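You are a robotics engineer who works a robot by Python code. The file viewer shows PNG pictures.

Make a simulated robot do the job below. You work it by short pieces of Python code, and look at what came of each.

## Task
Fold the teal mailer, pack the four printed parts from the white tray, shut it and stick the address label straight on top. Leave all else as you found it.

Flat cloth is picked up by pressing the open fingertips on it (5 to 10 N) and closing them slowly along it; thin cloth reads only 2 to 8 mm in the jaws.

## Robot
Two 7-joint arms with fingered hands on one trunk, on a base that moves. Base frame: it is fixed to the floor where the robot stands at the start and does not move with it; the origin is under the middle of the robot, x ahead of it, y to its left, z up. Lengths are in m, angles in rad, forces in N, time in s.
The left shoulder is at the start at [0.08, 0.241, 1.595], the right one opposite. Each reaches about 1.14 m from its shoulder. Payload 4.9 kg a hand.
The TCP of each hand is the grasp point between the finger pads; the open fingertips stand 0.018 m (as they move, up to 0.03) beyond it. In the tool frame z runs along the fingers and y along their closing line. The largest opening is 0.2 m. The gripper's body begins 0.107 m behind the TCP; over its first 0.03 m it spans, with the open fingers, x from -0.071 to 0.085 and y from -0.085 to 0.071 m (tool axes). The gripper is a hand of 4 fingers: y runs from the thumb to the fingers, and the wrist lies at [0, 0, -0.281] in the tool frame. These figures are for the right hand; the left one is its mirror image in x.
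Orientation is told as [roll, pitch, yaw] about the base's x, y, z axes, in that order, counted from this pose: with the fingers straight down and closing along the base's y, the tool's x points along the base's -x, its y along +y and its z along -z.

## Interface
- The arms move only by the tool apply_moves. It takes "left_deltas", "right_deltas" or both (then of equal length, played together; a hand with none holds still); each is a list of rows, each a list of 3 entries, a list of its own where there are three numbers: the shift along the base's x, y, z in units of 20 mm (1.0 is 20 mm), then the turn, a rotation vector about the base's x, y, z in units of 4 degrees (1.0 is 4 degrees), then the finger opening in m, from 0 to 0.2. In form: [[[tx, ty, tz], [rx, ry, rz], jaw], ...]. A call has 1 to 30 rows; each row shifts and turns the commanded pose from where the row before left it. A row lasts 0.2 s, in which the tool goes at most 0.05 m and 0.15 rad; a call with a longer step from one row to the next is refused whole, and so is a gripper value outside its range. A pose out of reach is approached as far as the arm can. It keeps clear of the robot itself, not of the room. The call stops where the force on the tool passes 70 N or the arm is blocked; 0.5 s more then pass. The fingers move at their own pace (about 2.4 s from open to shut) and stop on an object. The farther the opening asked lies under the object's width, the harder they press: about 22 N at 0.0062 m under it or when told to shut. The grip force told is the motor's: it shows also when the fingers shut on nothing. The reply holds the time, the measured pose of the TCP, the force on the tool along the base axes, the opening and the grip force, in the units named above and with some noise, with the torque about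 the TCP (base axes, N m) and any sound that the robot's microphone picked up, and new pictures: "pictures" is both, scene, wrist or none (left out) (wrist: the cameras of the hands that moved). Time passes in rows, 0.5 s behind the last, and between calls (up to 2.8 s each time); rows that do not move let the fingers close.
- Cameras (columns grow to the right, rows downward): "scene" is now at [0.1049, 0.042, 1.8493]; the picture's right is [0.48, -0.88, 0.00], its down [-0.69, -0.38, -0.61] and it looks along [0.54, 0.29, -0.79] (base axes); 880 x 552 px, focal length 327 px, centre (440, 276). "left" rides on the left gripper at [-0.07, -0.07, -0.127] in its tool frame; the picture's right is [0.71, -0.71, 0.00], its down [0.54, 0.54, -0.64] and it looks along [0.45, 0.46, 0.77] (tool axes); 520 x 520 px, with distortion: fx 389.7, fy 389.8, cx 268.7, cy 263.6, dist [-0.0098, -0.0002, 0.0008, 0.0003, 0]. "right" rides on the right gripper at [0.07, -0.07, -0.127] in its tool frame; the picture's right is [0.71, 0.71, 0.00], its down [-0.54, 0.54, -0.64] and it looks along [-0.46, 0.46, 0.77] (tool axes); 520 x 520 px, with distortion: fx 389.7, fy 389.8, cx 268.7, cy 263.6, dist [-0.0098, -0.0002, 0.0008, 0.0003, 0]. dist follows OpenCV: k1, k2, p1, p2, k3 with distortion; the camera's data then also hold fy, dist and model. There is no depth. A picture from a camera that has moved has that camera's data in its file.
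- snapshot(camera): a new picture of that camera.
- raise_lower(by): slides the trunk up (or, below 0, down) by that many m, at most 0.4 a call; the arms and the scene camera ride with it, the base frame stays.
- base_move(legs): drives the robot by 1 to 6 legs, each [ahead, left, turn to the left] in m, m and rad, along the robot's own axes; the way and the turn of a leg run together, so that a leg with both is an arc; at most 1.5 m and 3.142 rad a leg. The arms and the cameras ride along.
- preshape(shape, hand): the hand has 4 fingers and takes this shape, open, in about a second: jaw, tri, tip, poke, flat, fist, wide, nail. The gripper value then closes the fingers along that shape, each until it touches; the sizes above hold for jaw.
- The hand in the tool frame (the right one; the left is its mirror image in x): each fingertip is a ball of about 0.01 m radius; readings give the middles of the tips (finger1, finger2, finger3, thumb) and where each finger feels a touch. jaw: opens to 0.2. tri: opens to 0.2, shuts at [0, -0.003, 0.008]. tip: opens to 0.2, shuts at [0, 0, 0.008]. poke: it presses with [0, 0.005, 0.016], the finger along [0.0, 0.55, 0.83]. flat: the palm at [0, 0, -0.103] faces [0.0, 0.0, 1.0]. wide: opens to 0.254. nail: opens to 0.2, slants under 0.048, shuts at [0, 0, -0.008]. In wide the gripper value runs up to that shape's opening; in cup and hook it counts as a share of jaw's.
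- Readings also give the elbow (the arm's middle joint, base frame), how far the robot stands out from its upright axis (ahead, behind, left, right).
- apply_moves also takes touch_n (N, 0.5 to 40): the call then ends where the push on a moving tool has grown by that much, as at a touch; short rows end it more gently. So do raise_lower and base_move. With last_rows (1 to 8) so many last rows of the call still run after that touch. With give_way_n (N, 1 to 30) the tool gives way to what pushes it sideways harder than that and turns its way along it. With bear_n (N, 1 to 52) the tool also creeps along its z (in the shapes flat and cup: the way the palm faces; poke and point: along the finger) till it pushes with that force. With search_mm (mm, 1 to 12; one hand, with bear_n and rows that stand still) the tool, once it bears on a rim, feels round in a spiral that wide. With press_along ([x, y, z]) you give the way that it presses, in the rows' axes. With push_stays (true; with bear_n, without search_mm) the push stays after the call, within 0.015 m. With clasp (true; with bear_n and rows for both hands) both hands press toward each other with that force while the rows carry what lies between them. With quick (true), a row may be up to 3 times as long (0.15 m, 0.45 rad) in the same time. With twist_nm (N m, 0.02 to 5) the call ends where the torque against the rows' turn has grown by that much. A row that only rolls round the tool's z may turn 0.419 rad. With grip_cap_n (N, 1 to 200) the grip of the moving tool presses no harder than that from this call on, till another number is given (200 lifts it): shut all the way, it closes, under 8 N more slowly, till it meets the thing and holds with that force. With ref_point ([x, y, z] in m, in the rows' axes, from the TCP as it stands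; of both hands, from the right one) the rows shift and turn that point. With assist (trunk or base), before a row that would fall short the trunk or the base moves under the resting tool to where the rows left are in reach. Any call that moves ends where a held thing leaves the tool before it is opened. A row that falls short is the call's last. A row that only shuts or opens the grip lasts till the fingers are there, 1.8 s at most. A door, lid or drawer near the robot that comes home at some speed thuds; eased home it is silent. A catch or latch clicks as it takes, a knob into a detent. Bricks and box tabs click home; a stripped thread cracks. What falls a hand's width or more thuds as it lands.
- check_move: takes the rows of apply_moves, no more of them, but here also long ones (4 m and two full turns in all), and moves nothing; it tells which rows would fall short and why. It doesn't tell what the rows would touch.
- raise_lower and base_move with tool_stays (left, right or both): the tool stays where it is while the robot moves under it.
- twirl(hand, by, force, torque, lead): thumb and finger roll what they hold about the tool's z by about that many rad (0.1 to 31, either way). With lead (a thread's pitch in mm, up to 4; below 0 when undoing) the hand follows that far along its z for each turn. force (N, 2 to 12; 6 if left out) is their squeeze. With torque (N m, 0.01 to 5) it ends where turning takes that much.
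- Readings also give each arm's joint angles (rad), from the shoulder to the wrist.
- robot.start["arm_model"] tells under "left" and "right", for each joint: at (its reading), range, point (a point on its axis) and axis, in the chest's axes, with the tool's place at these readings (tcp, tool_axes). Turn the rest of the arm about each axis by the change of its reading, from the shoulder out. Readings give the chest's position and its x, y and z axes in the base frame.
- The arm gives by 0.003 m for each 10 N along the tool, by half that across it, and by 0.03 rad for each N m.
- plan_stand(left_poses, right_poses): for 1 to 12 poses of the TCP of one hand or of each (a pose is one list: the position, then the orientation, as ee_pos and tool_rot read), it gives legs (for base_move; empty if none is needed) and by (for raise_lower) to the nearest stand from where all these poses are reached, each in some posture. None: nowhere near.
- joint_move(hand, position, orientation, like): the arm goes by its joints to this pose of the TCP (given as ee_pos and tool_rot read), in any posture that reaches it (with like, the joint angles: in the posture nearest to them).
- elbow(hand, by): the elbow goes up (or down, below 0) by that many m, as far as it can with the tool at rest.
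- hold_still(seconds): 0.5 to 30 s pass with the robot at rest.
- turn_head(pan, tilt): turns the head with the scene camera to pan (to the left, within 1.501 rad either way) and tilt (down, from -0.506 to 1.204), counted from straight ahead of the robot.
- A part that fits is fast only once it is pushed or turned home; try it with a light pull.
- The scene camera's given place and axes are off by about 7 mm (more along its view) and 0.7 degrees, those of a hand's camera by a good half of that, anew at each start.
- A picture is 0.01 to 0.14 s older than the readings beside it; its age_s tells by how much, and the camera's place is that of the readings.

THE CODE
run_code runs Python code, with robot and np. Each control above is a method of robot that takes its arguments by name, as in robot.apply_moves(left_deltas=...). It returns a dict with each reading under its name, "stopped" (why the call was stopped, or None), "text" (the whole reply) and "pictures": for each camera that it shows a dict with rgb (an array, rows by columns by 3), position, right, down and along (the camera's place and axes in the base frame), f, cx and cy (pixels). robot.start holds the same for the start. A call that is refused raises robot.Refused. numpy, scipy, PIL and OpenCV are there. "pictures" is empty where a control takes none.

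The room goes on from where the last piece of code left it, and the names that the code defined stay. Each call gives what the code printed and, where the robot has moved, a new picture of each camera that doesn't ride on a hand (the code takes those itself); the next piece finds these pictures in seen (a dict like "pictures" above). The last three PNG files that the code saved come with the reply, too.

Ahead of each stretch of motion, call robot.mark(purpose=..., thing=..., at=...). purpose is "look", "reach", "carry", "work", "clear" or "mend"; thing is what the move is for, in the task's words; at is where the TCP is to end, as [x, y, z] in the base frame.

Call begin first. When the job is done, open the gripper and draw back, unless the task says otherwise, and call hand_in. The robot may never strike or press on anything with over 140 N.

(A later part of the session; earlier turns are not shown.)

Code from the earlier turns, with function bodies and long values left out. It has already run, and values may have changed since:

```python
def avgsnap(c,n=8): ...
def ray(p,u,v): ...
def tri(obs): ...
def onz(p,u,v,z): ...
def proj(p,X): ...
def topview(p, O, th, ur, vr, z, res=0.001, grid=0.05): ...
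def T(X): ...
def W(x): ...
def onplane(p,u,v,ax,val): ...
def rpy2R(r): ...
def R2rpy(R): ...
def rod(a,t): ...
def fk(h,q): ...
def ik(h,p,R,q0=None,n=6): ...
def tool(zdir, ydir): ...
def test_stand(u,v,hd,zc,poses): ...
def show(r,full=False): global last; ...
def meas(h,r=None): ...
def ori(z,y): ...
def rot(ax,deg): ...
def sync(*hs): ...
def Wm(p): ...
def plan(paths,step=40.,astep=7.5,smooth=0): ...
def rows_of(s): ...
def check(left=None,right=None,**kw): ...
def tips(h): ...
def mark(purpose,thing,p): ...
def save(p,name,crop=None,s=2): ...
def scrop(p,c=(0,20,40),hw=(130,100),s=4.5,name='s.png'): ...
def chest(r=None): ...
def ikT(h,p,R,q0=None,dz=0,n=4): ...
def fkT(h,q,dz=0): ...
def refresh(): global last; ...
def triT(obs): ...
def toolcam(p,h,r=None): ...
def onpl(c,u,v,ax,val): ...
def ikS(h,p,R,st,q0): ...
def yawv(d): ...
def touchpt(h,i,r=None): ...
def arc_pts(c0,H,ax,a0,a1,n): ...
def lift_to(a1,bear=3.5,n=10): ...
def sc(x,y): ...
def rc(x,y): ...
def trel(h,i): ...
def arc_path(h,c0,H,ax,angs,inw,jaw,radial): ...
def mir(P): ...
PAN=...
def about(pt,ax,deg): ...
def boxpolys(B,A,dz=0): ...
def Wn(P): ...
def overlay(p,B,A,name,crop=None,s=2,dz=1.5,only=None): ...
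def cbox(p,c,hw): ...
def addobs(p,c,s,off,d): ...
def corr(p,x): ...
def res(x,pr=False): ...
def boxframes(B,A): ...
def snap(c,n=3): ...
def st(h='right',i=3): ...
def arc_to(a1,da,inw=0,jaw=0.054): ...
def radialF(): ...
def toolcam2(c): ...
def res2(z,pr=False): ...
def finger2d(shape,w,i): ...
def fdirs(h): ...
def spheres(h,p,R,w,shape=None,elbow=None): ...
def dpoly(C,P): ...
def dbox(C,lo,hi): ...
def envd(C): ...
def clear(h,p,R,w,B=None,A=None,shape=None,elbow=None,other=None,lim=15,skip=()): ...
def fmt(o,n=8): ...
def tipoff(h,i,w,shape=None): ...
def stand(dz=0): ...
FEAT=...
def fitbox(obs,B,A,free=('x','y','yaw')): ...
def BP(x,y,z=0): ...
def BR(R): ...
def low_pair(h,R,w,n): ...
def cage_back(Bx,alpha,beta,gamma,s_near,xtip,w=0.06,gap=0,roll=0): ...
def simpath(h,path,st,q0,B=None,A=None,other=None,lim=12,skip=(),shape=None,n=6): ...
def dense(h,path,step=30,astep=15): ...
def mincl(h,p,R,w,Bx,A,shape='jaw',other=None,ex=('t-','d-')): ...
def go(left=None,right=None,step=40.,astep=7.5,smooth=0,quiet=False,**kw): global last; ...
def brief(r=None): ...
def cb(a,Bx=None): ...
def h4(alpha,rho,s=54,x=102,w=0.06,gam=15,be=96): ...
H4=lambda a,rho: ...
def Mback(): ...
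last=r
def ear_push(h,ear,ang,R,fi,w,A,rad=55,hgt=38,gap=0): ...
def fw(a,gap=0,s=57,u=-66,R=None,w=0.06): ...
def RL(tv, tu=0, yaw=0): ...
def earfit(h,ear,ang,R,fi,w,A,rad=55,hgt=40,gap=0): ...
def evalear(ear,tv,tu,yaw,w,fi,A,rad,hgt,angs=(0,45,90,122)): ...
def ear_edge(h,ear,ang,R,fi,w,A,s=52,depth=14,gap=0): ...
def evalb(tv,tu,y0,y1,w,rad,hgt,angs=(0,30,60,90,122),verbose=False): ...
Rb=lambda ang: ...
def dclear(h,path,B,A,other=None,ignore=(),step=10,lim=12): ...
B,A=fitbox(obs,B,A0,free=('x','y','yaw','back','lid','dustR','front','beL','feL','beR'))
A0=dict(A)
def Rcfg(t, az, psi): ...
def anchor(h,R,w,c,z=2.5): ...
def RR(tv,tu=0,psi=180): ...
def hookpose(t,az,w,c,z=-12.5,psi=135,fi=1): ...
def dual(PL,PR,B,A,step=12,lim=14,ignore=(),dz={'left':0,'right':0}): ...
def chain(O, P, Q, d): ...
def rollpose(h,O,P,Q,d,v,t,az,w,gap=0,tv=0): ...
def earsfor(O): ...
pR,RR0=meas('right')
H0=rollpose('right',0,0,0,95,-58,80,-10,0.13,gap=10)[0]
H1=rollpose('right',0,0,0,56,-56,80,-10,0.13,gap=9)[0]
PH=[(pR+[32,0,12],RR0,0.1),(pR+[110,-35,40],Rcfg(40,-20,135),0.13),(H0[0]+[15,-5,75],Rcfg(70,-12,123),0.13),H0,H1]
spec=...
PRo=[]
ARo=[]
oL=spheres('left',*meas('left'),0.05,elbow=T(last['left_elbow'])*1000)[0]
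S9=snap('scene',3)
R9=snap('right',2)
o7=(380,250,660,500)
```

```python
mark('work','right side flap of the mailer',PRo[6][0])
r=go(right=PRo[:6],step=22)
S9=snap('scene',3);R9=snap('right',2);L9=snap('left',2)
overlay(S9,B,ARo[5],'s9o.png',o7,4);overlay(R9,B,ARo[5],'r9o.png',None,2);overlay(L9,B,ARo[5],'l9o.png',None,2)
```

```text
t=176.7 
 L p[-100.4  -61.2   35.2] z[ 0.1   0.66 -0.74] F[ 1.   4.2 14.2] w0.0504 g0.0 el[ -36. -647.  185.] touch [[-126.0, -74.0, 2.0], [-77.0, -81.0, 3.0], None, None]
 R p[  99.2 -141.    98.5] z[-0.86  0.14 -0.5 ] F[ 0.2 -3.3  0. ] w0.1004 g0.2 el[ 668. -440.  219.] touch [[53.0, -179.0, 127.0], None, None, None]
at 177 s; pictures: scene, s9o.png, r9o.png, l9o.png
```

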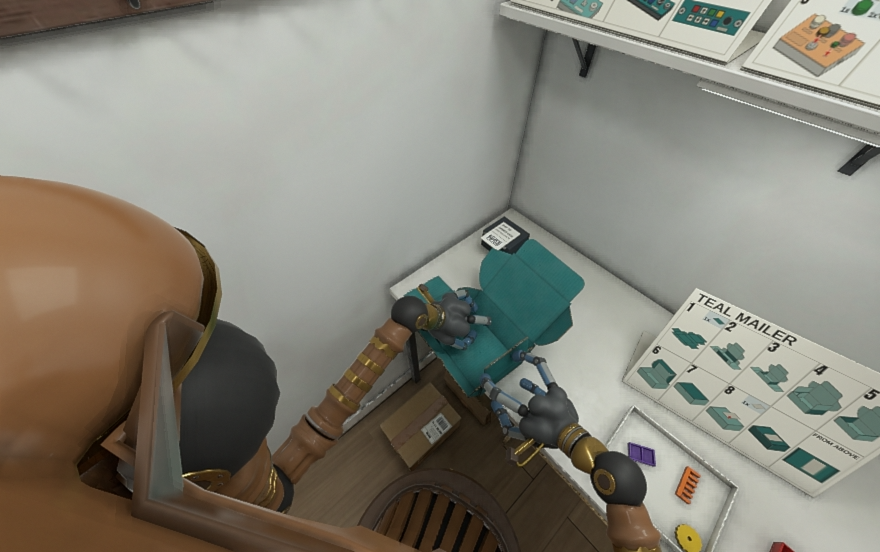

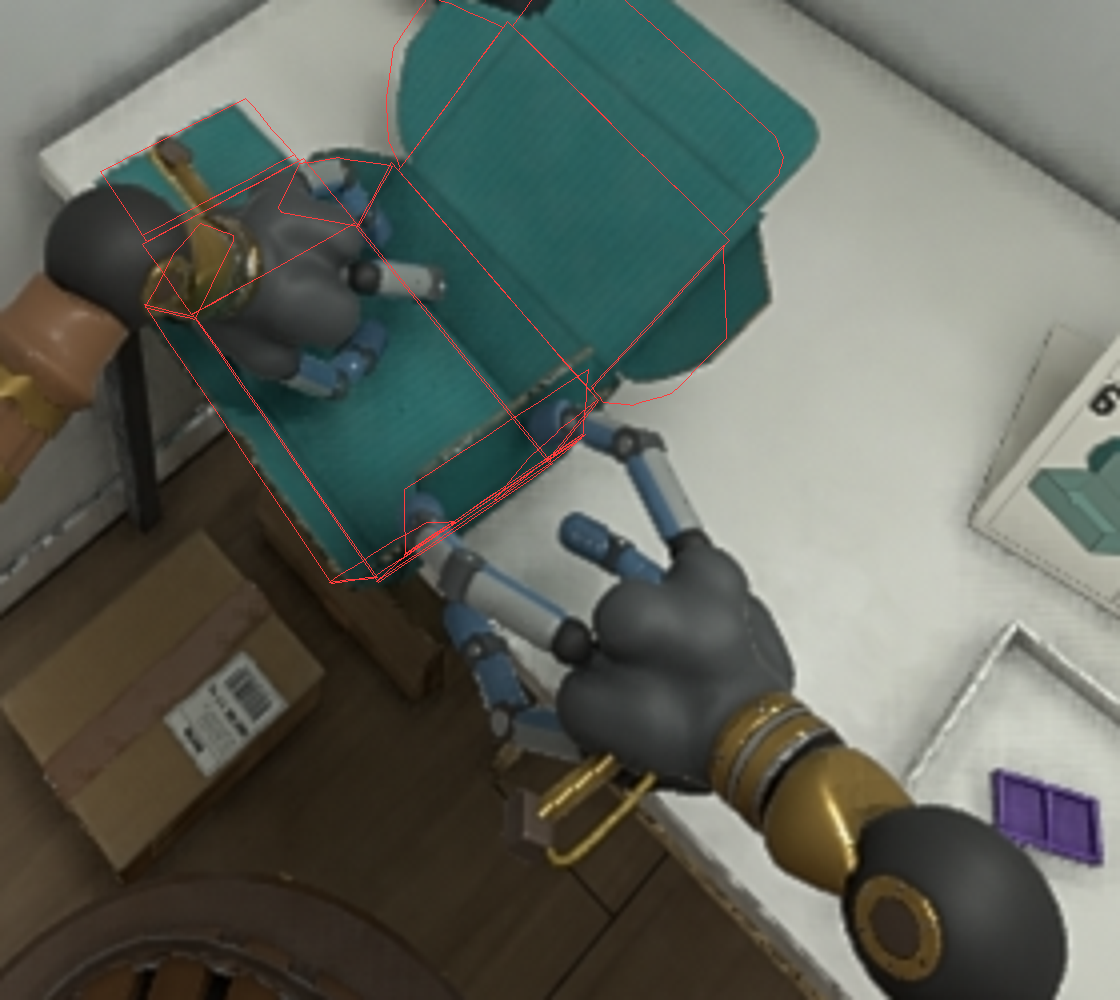

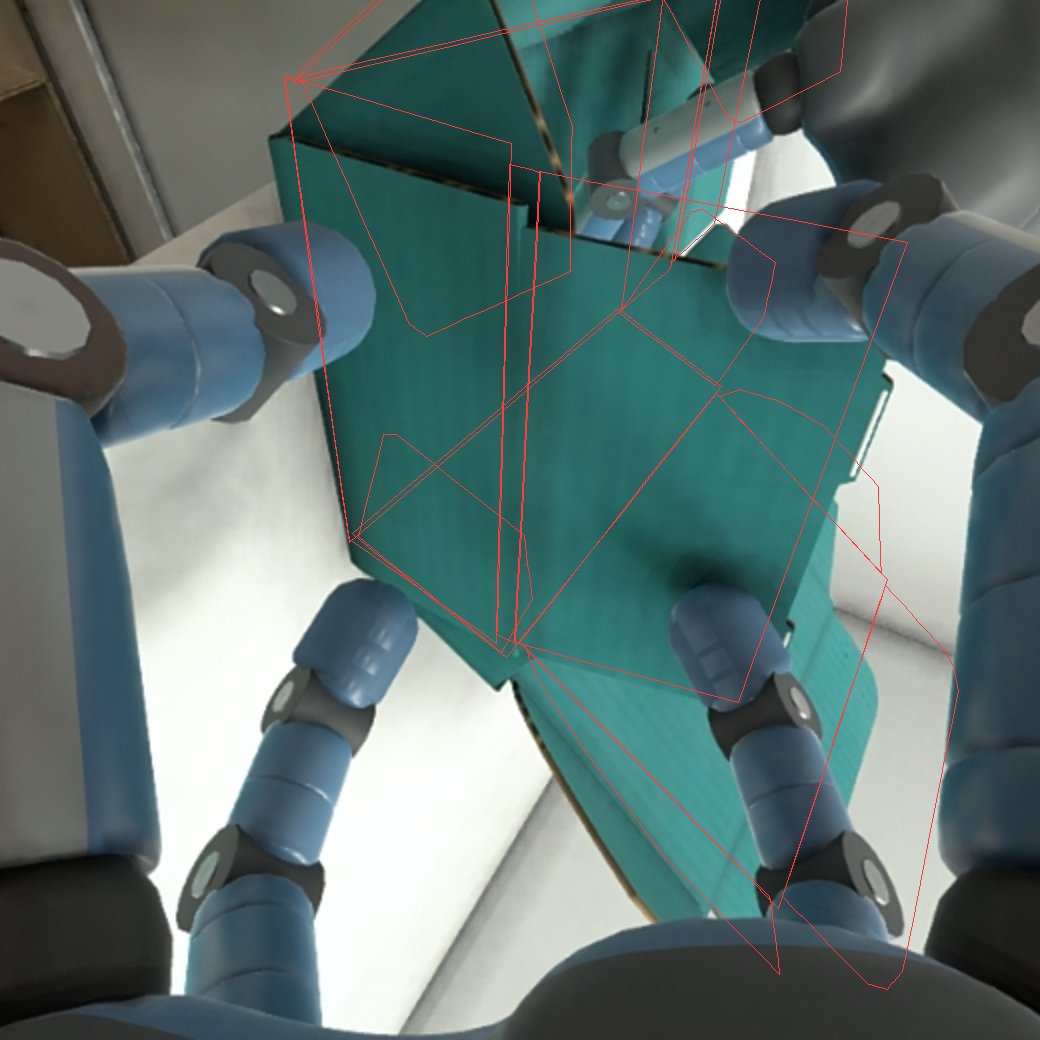

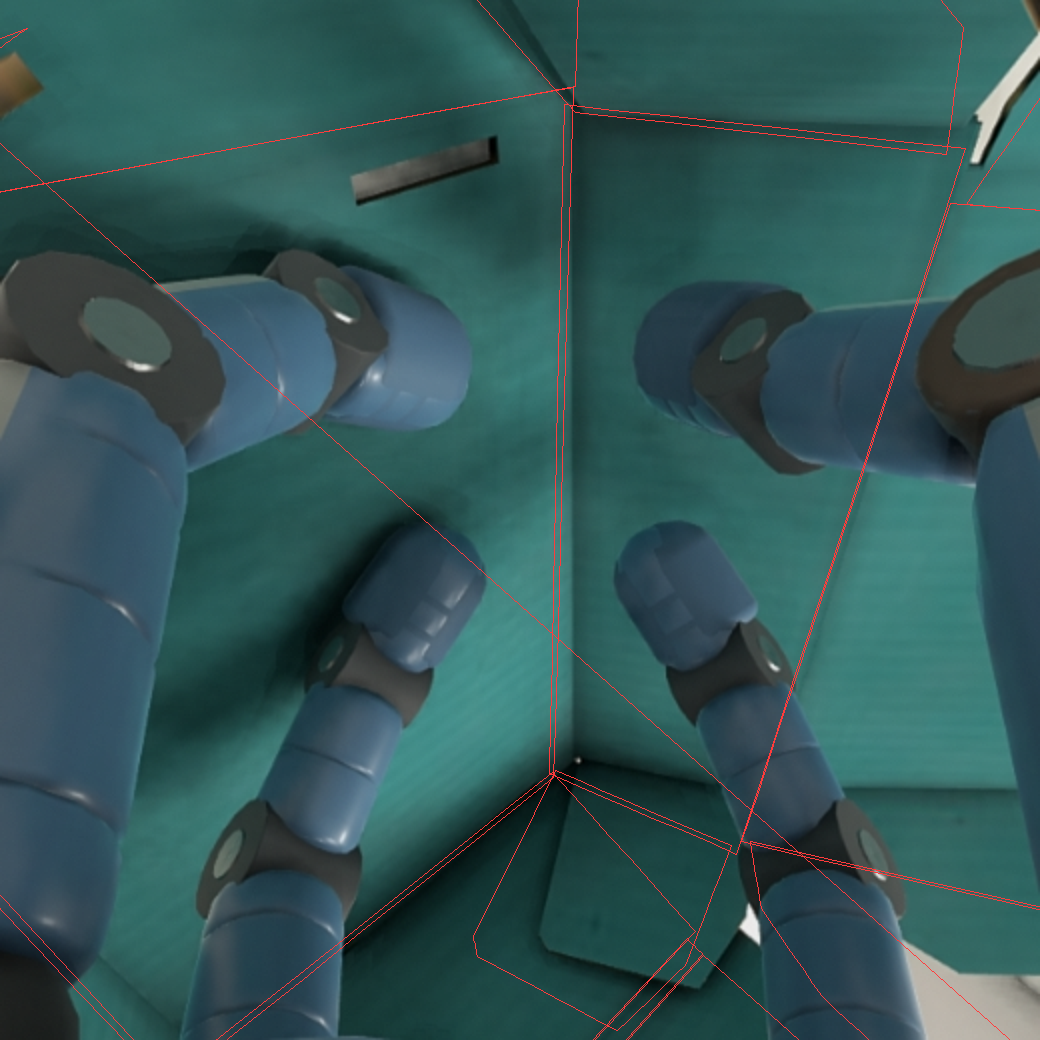

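```python
FEAT.update(cRf=('outR',116,-76),cRb=('outR',116,76),cLf=('outL',-116,-76),cLb=('outL',-116,76),oRf=('outR',187.5,-76),oRb=('outR',187.5,76),oLf=('outL',-187.5,-76),oLb=('outL',-187.5,76),
  tRf1=('inR',267.5,-48),tRf2=('inR',267.5,-29),tLf1=('inL',-267.5,-48),tLf2=('inL',-267.5,-29))
save(R9,'r9.png',None,2);save(S9,'s9.png',o7,4)
obs=[(S9,o7,4,dict(iLb=(234,104),lR=(763,213),dR=(770,298),iRb=(592,349))),
     (R9,(0,0),2,dict(cRf=(271,136),oRf=(528,206),cRb=(352,562),nR=(513,681))),
     (L9,(0,0),2,dict(s4=(426,171),nL=(975,163),beR=(699,989),beR0=(546,948)))]
B,A=fitbox(obs,B,ARo[5],free=('x','y','yaw','back','lid','outR','topR','beR'))
overlay(R9,B,A,'r9o.png',None,2)
```

```text
fit {'x': -46.4, 'y': -99.7, 'yaw': -4.9, 'back': 58.0, 'lid': -12.6, 'outR': 91.7, 'topR': -4.4, 'beR': 76.4} res px [0.7 1.  1.4 1.  3.1 3.8 3.7 4.  1.  7.1 4.6 0.4]
at 177 s; pictures: r9.png, s9.png, r9o.png
```

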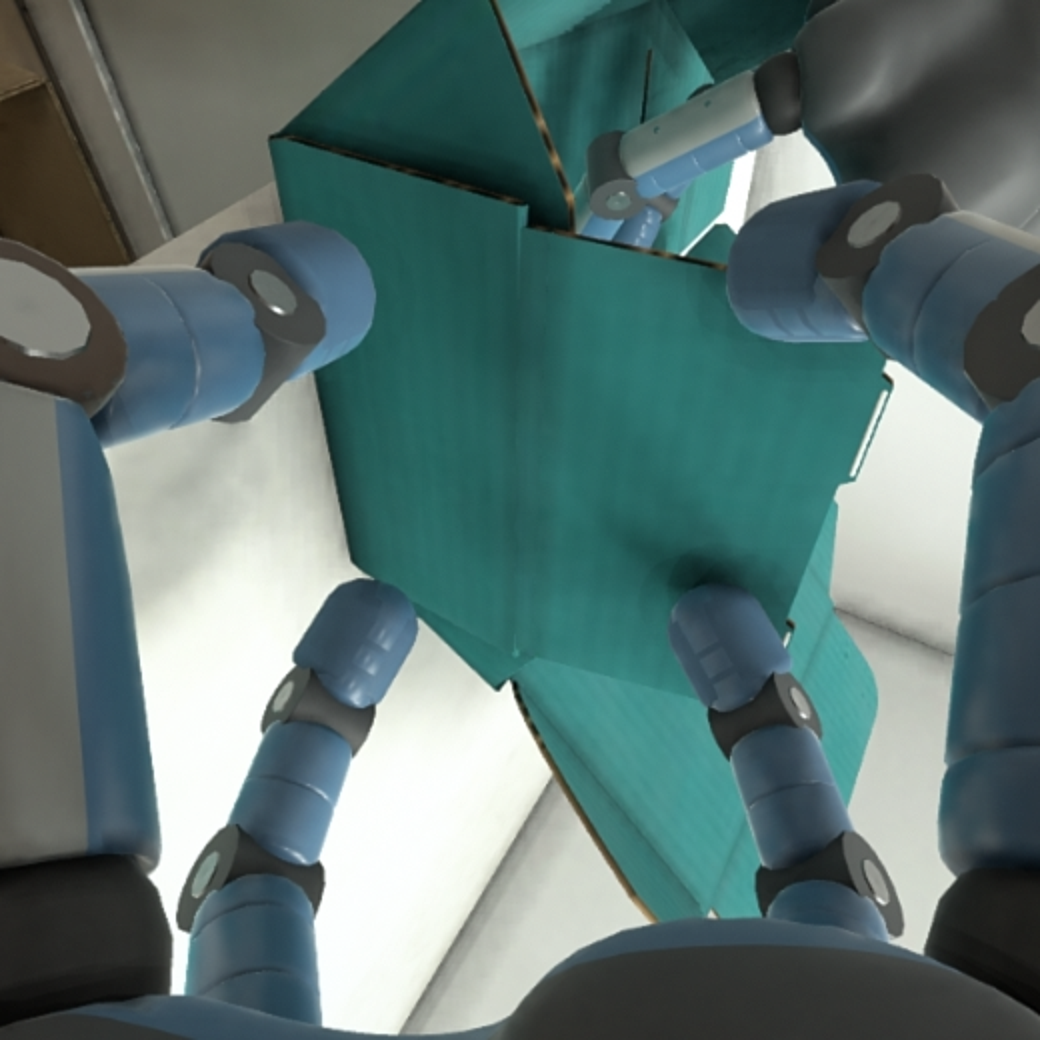

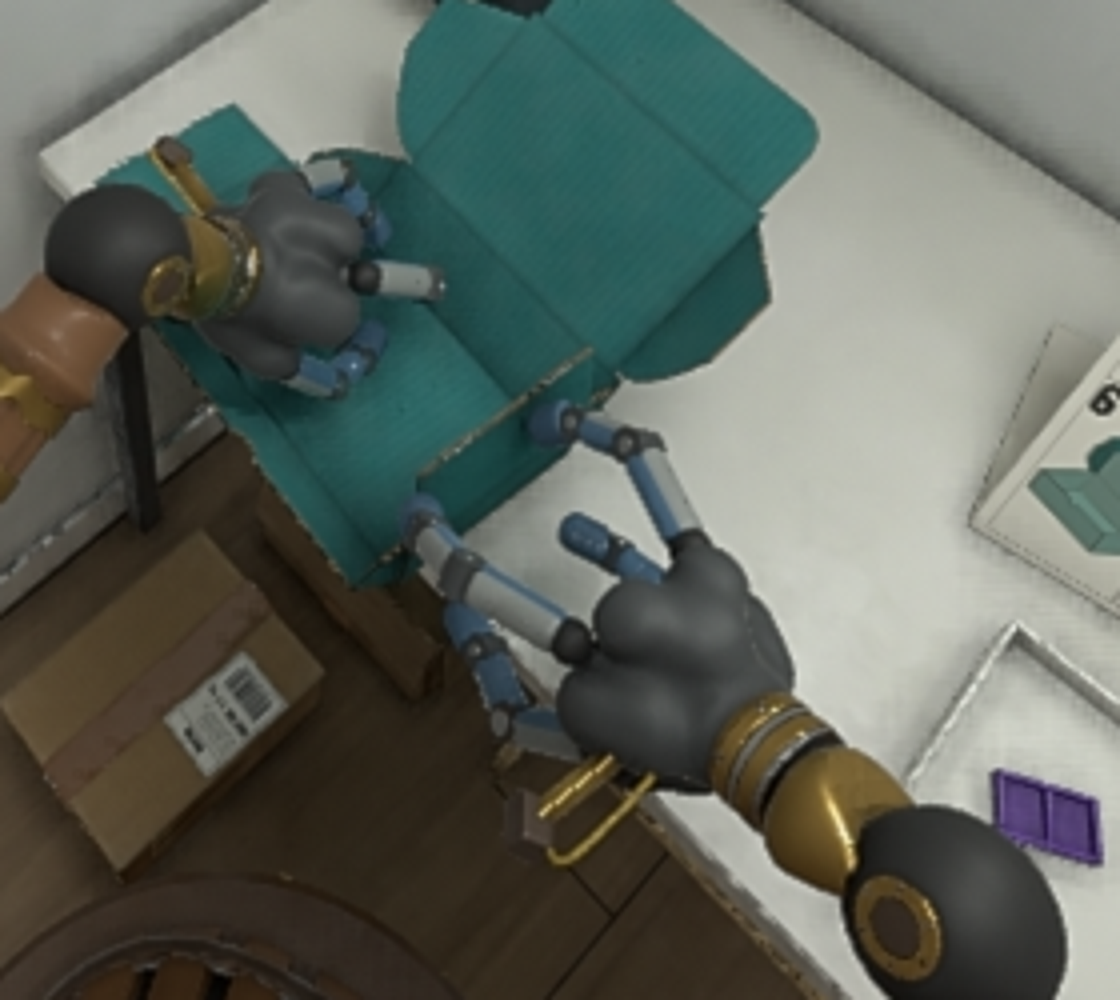

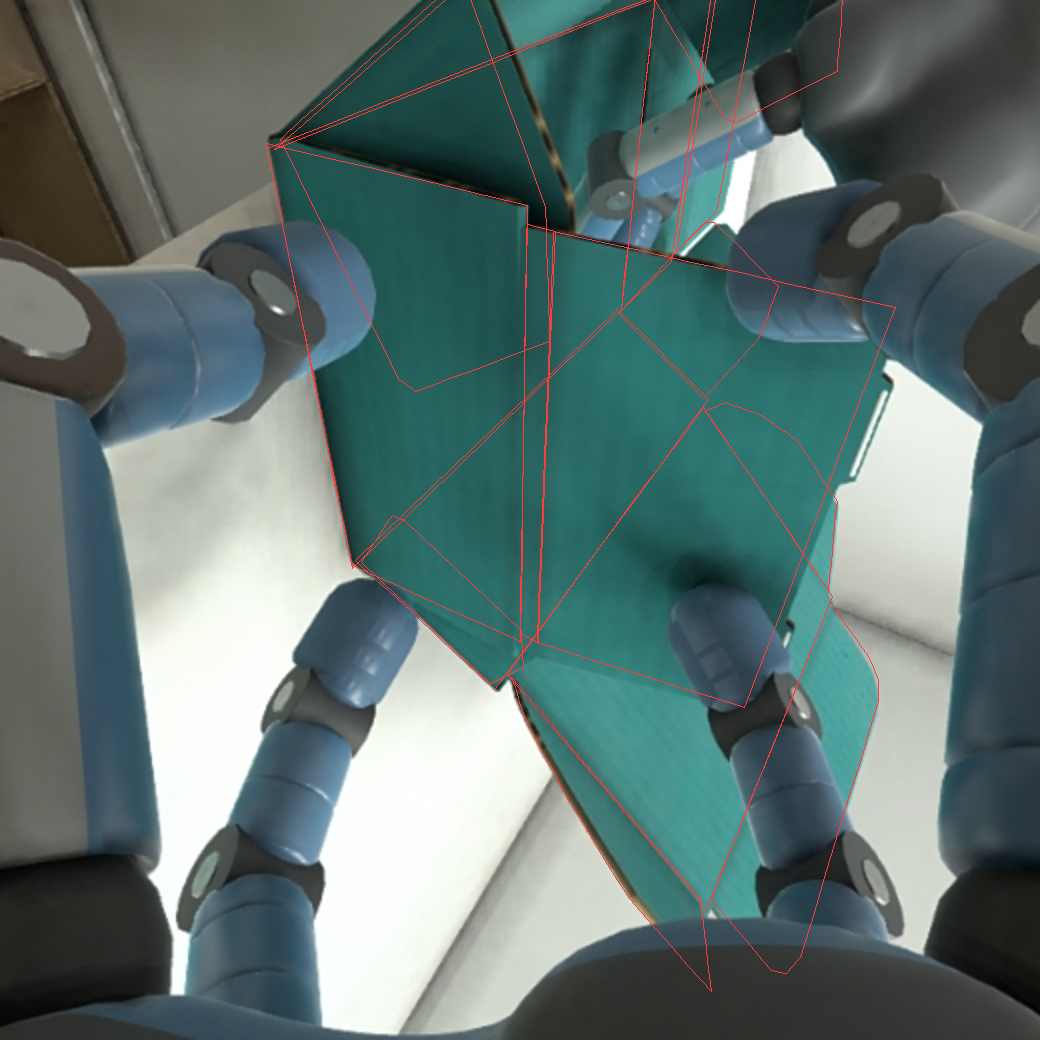

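```python
def tobox(X): return rot([0,0,1],-B[2])@(np.array(X,float)-[B[0],B[1],0])
print([tobox(t).round(1) for t in tips('right')])
A0.update(back=A['back'],lid=A['lid'])
oL=spheres('left',*meas('left'),0.05,elbow=T(last['left_elbow'])*1000)[0]
spec=[(90,3,3,58,24,60,5,0.10),(90,3,3,60,40,60,3,0.10),(97,7,7,59,41,58,0,0.10),(103,15,15,57,41,52,0,0.10)]
PRo=[];ARo=[]
for s_ in spec:
    wp,a=rollpose('right',*s_);PRo.append(wp);e=earsfor(s_[0]);ARo.append({**A0,**a,'feR':e,'beR':e})
    print([tobox(wp[0]+wp[1]@tipoff('right',i,0.1)).round() for i in range(4)],fmt(clear('left',*meas('left'),0.05,B,ARo[-1],lim=40,skip=[k for k in PAN if k!='inR']+['table'])))
q=simpath('right',PRo,stand(),np.array(last['right_joint angles']),B,ARo,oL,lim=12,n=7)
r=go(right=PRo+[(None,)]*2,step=12)
S9=snap('scene',3);R9=snap('right',2);L9=snap('left',2)
overlay(S9,B,ARo[-1],'s9o.png',o7,4);overlay(R9,B,ARo[-1],'r9o.png',None,2);overlay(L9,B,ARo[-1],'l9o.png',None,2)
```

```text
[array([117.4, -75.2, 128.6]), array([120.6,  14.1, 133.4]), array([164.7,  14.4,  60.1]), array([160.8, -69.4,  56.4])]
[array([129., -61., 139.]), array([122.,  24., 139.]), array([164.,  28.,  65.]), array([171., -57.,  65.])] 
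[array([126., -45., 141.]), array([121.,  40., 141.]), array([164.,  42.,  67.]), array([168., -43.,  67.])] 
[array([ 96., -44., 139.]), array([ 96.,  41., 139.]), array([141.,  41.,  67.]), array([141., -44.,  67.])] 
[array([ 66., -44., 128.]), array([ 66.,  41., 128.]), array([119.,  41.,  61.]), array([119., -44.,  61.])] palm-inR:25
[ 105. -129.  106.] e0 q4 2.2 q6 -1.0 q7 -0.1 f2t-inR:-0 f2d-inR:7 f1t-inR:7
[ 105. -114.  108.] e0 q4 2.2 q6 -1.0 q7 -0.1 f2t-inR:-0 f1t-inR:4 f2d-inR:7 f1d-inR:12
[  78. -112.  107.] e0 q4 2.2 q6 -1.0 q7 0.0 f1t-inR:-0 f2t-inR:-0 f1d-inR:9 f2d-inR:9
[  52. -110.   99.] e0 q4 2.2 q6 -1.1 q7 0.1 f1t-inR:0 f2t-inR:0 f4t-outR:4 f3t-outR:4 f4t-topR:9 f3t-topR:9 f4t-feR:10
t=179.6 
 L p[-97.9 -60.4  36.2] z[ 0.1   0.67 -0.74] F[ 3.   3.6 15.6] w0.0498 g0.1 el[ -38. -647.  182.] touch [[-124.0, -72.0, 4.0], [-76.0, -79.0, 3.0], None, None]
 R p[  53.7 -108.    98.5] z[-0.79  0.07 -0.61] F[ 2.1 -0.3  0.8] w0.1000 g0.1 el[ 584. -388.  185.] touch [[11.0, -150.0, 117.0], None, None, None]
at 180 s; pictures: scene, s9o.png, r9o.png, l9o.png
```

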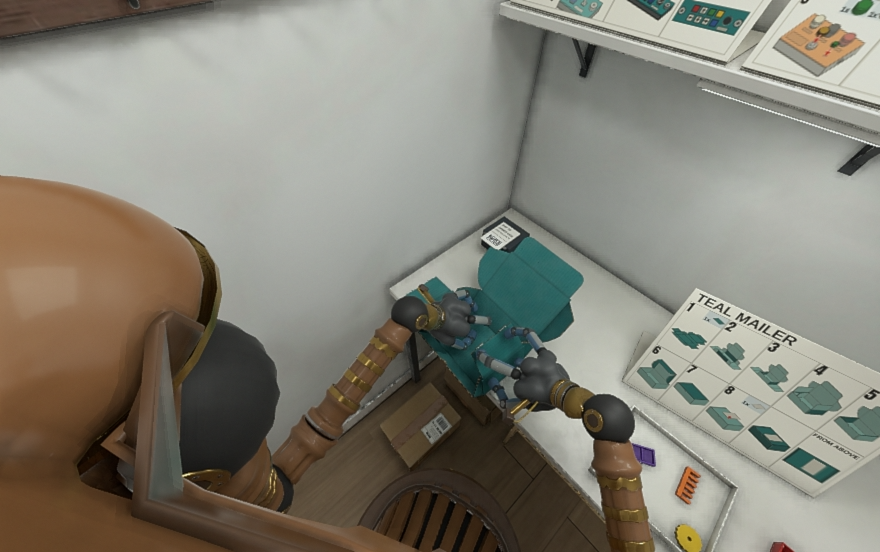

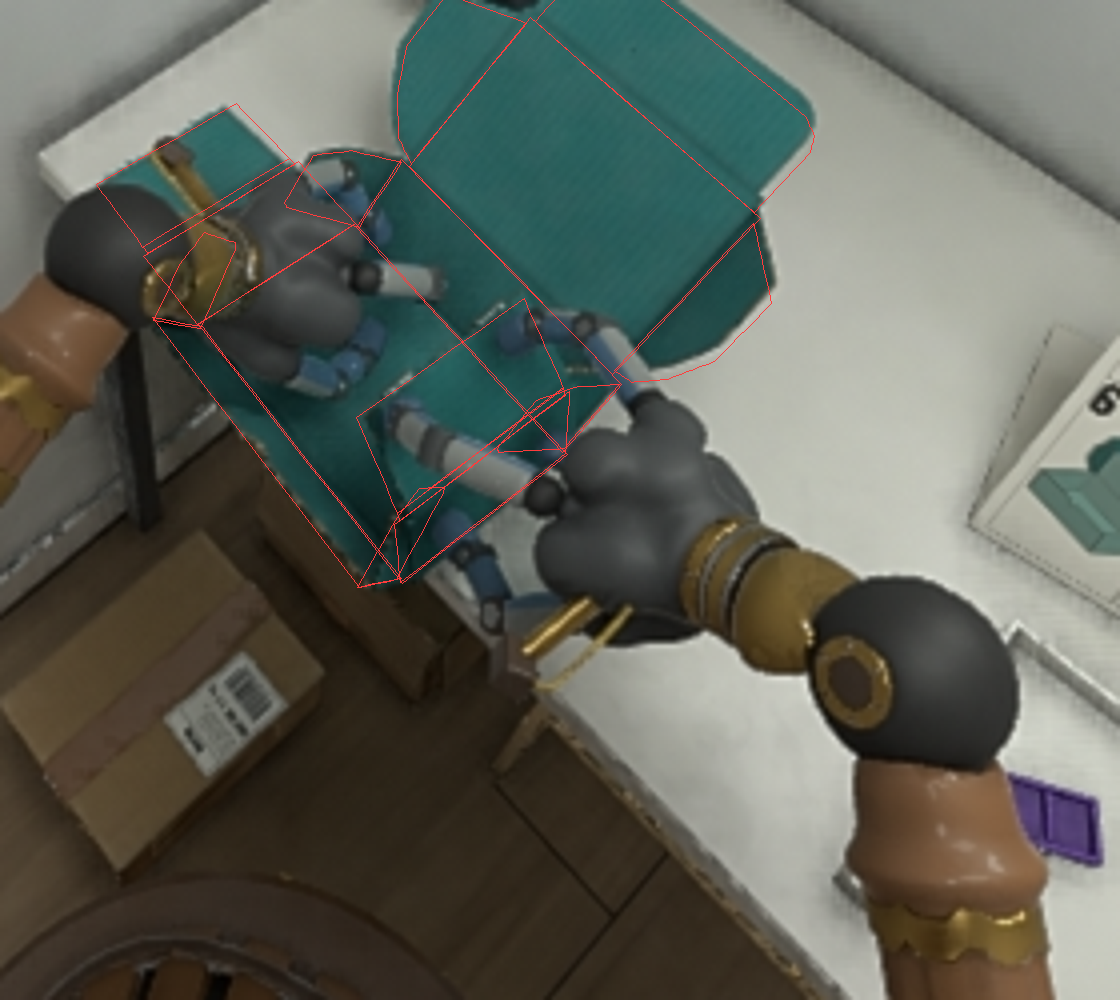

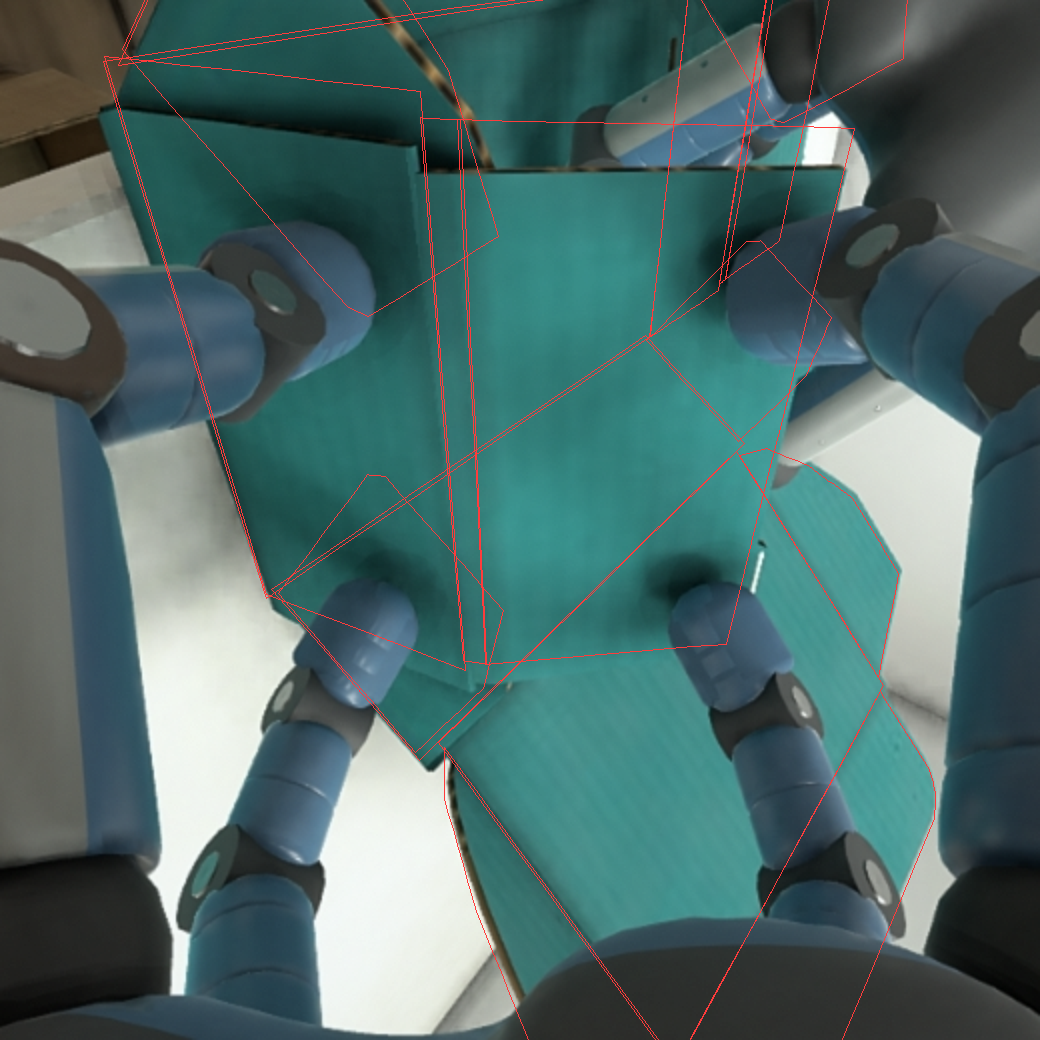

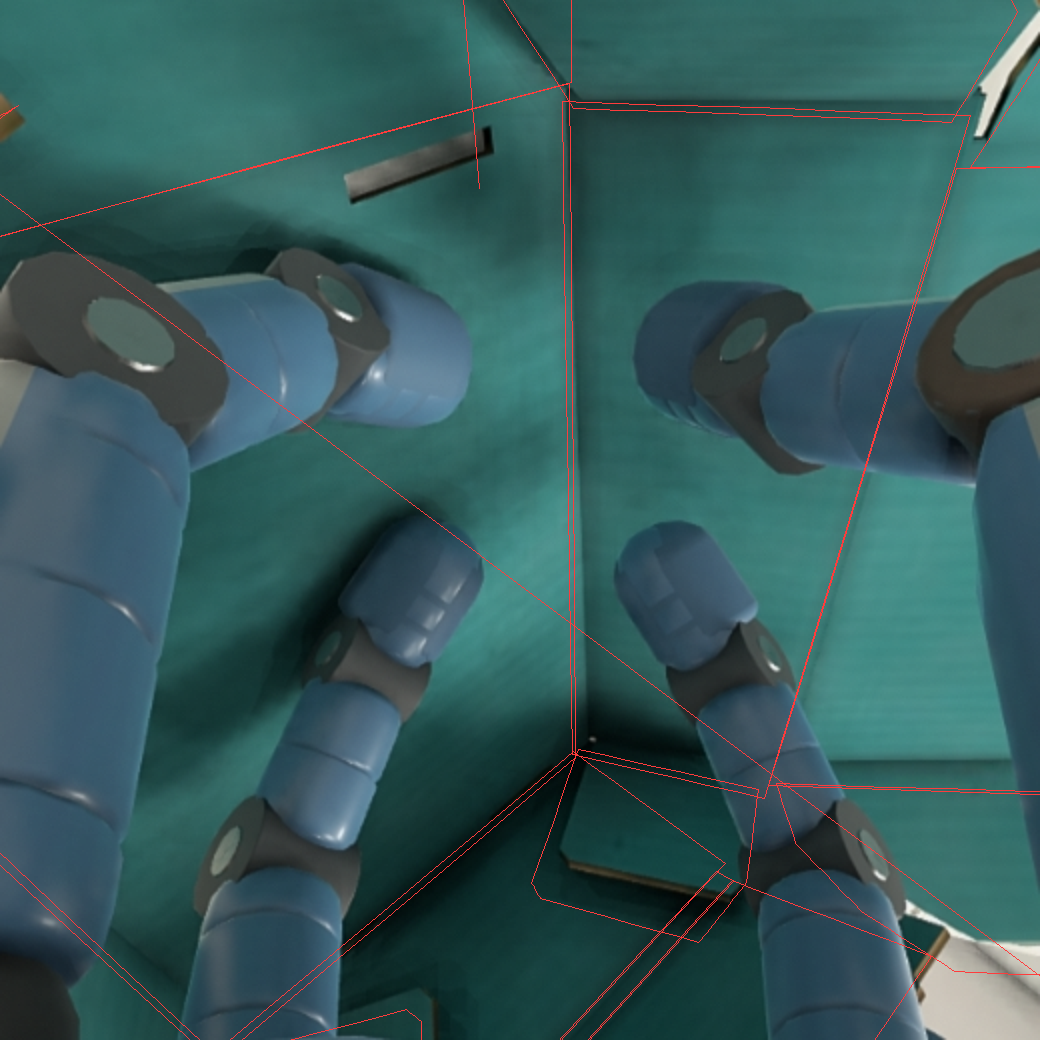

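```python
FEAT.update(bR=('back',113.5,145),bL=('back',-113.5,145))
obs=[(S9,o7,4,dict(iLb=(228,106),lR=(759,201),dR=(777,281))),
     (R9,(0,0),2,dict(cRf=(101,110),oRf=(416,146),iRf=(846,168),cRb=(273,608),oRb=(470,689),bR=(430,771))),
     (L9,(0,0),2,dict(s4=(419,165),bL=(982,90),beR=(735,902),beR0=(562,860),iRb=(948,931)))]
B,A=fitbox(obs,B,ARo[-1],free=('x','y','yaw','back','lid','outR','topR','beR'))
for fr,fe in ((50,112),):
    A.update(front=fr,feR=fe)
overlay(R9,B,A,'r9o.png',None,2);overlay(L9,B,A,'l9o.png',None,2);overlay(S9,B,A,'s9o.png',o7,4)
```

```text
fit {'x': -44.6, 'y': -95.1, 'yaw': -2.4, 'back': 58.1, 'lid': -13.2, 'outR': 104.2, 'topR': 14.1, 'beR': 113.4} res px [0.3 0.7 1.4 2.4 4.2 4.2 5.  2.  1.9 2.4 4.2 7.2 0.4 0.9]
at 180 s; pictures: r9o.png, l9o.png, s9o.png
```

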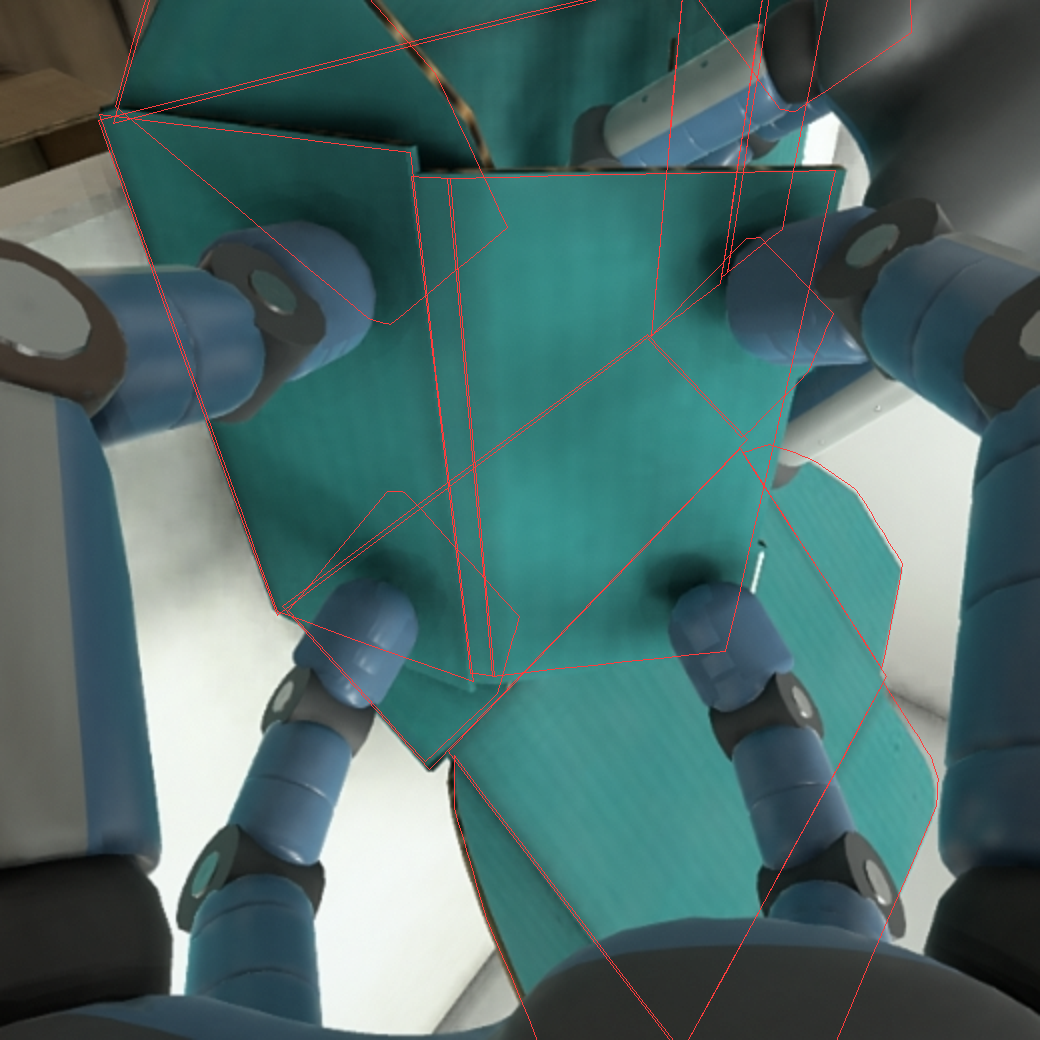

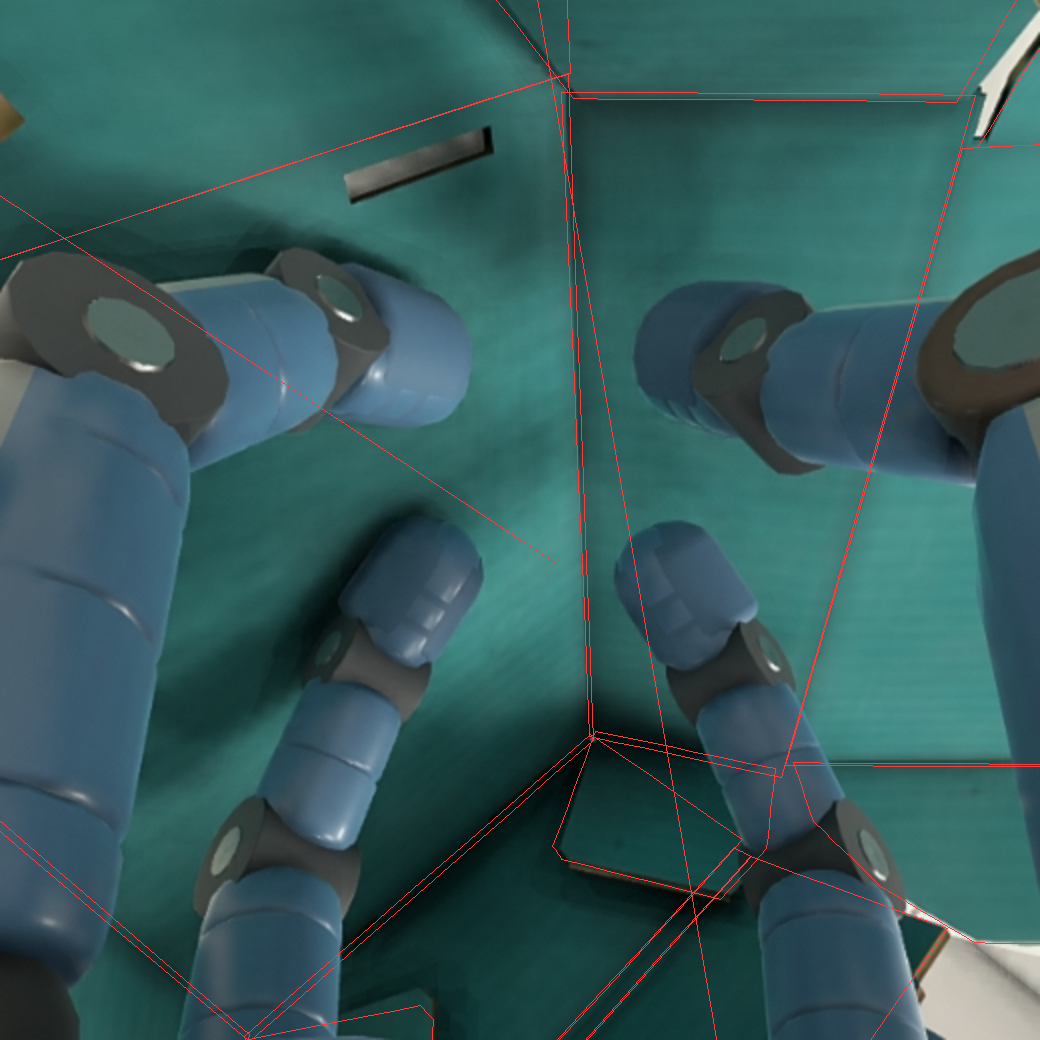

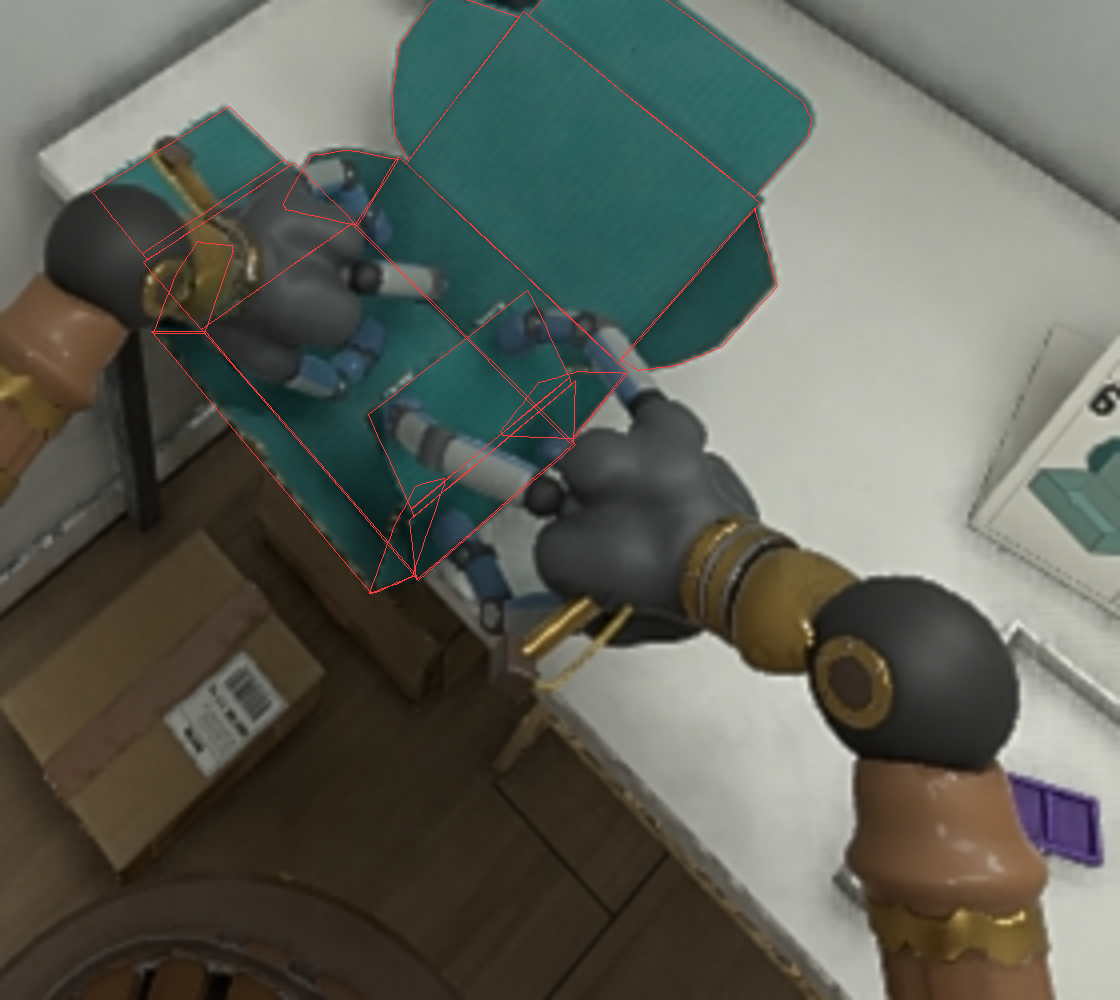

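```python
A0.update(back=58,lid=-13,front=50)
def withB(Bn,f):
    global B
    B0=B;B=list(Bn)
    try: return f()
    finally: B=B0
qL=np.array(last['left_joint angles'])
def rodspose(t,w,psi,u=-118,z=135,v=0): return (BP(u,v,z),Rcfg(t,180,psi),w)
for Bn in ((100,-70,20),(130,-65,15),(140,-60,20),(160,-70,10),(110,-50,30)):
    for t in (80,68):
      for psi in (-45,45):
        def f():
            wp=rodspose(t,0.15,psi);e,q,el,wr=ikS('left',wp[0],wp[1],stand(),qL)
            hk=rollpose('left',0,0,0,56,-56,80,-10,0.13,gap=9)[0];e2,q2,el2,wr2=ikS('left',hk[0],hk[1],stand(),q)
            print(Bn,t,psi,e,q,el,wr,('| hook',e2,q2[5],el2,wr2) if psi==45 and t==80 else '')
        withB(Bn,f)
```

```text
(100, -70, 20) 80 -45 0.0 [-0.44 -0.03  0.78  1.72  1.46 -1.93 -2.28] [  -6. -524.  171.] [-271. -205.  184.] 
(100, -70, 20) 80 45 0.0 [-0.44 -0.03  0.77  1.72  1.46 -1.93 -0.71] [  -6. -524.  171.] [-271. -205.  184.] ('| hook', np.float64(0.0), np.float64(-2.0), array([ -19., -571.,  172.]), array([-344., -401.,  -22.]))
(100, -70, 20) 68 -45 0.0 [-0.46 -0.03  0.76  1.86  1.28 -1.95 -2.21] [  -6. -523.  171.] [-255. -199.  240.] 
(100, -70, 20) 68 45 0.0 [-0.45 -0.03  0.75  1.86  1.28 -1.95 -0.64] [  -5. -523.  171.] [-255. -199.  240.] 
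(130, -65, 15) 80 -45 0.0 [-0.45  0.02  0.74  1.68  1.42 -1.97 -2.29] [  -3. -499.  172.] [-251. -167.  184.] 
(130, -65, 15) 80 45 0.0 [-0.46  0.02  0.75  1.68  1.42 -1.97 -0.72] [  -3. -499.  172.] [-251. -167.  184.] ('| hook', np.float64(0.0), np.float64(-1.91), array([ -52., -577.,  177.]), array([-341., -356.,  -22.]))
(130, -65, 15) 68 -45 0.0 [-0.47  0.02  0.72  1.82  1.25 -1.99 -2.23] [  -1. -499.  172.] [-235. -163.  240.] 
(130, -65, 15) 68 45 0.0 [-0.48  0.02  0.73  1.82  1.25 -1.99 -0.66] [  -1. -499.  172.] [-235. -163.  240.] 
(140, -60, 20) 80 -45 0.0 [-0.5  -0.08  0.72  1.76  1.48 -1.81 -2.26] [  -7. -544.  170.] [-231. -195.  184.] 
(140, -60, 20) 80 45 0.0 [-0.49 -0.08  0.71  1.76  1.48 -1.81 -0.69] [  -6. -544.  170.] [-231. -195.  184.] ('| hook', np.float64(0.0), np.float64(-1.83), array([ -16., -613.,  177.]), array([-304., -391.,  -22.]))
(140, -60, 20) 68 -45 0.0 [-0.52 -0.08  0.71  1.89  1.29 -1.84 -2.17] [  -6. -541.  170.] [-215. -189.  240.] 
(140, -60, 20) 68 45 0.0 [-0.49 -0.07  0.69  1.9   1.29 -1.84 -0.6 ] [  -5. -540.  170.] [-215. -189.  240.] 
(160, -70, 10) 80 -45 0.0 [-0.44  0.05  0.67  1.65  1.4  -2.   -2.3 ] [   0. -484.  174.] [-228. -139.  184.] 
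(160, -70, 10) 80 45 0.0 [-0.44  0.05  0.67  1.65  1.4  -2.   -0.73] [   0. -484.  174.] [-228. -139.  184.] ('| hook', np.float64(0.0), np.float64(-1.82), array([ -91., -582.,  186.]), array([-335., -319.,  -22.]))
(160, -70, 10) 68 -45 0.1 [-0.15  0.04  0.33  1.79  1.25 -2.   -2.23] [  -4. -488.  174.] [-212. -136.  240.] 
(160, -70, 10) 68 45 0.1 [-0.15  0.04  0.33  1.79  1.25 -2.   -0.66] [  -4. -488.  174.] [-212. -136.  240.] 
(110, -50, 30) 80 -45 0.0 [-0.49 -0.21  0.7   1.85  1.54 -1.61 -2.24] [ -13. -600.  174.] [-232. -247.  184.] 
(110, -50, 30) 80 45 0.0 [-0.48 -0.21  0.69  1.85  1.53 -1.61 -0.67] [ -12. -599.  174.] [-232. -247.  184.] ('| hook', np.float64(0.0), np.float64(-1.61), array([  -2., -685.,  193.]), array([-270., -453.,  -22.]))
(110, -50, 30) 68 -45 0.0 [-0.51 -0.2   0.71  1.98  1.33 -1.65 -2.11] [ -14. -595.  174.] [-218. -239.  240.] 
(110, -50, 30) 68 45 0.0 [-0.45 -0.19  0.66  1.98  1.32 -1.67 -0.54] [  -9. -592.  173.] [-218. -239.  240.]
at 180 s; pictures: none, as the robot has not moved
```

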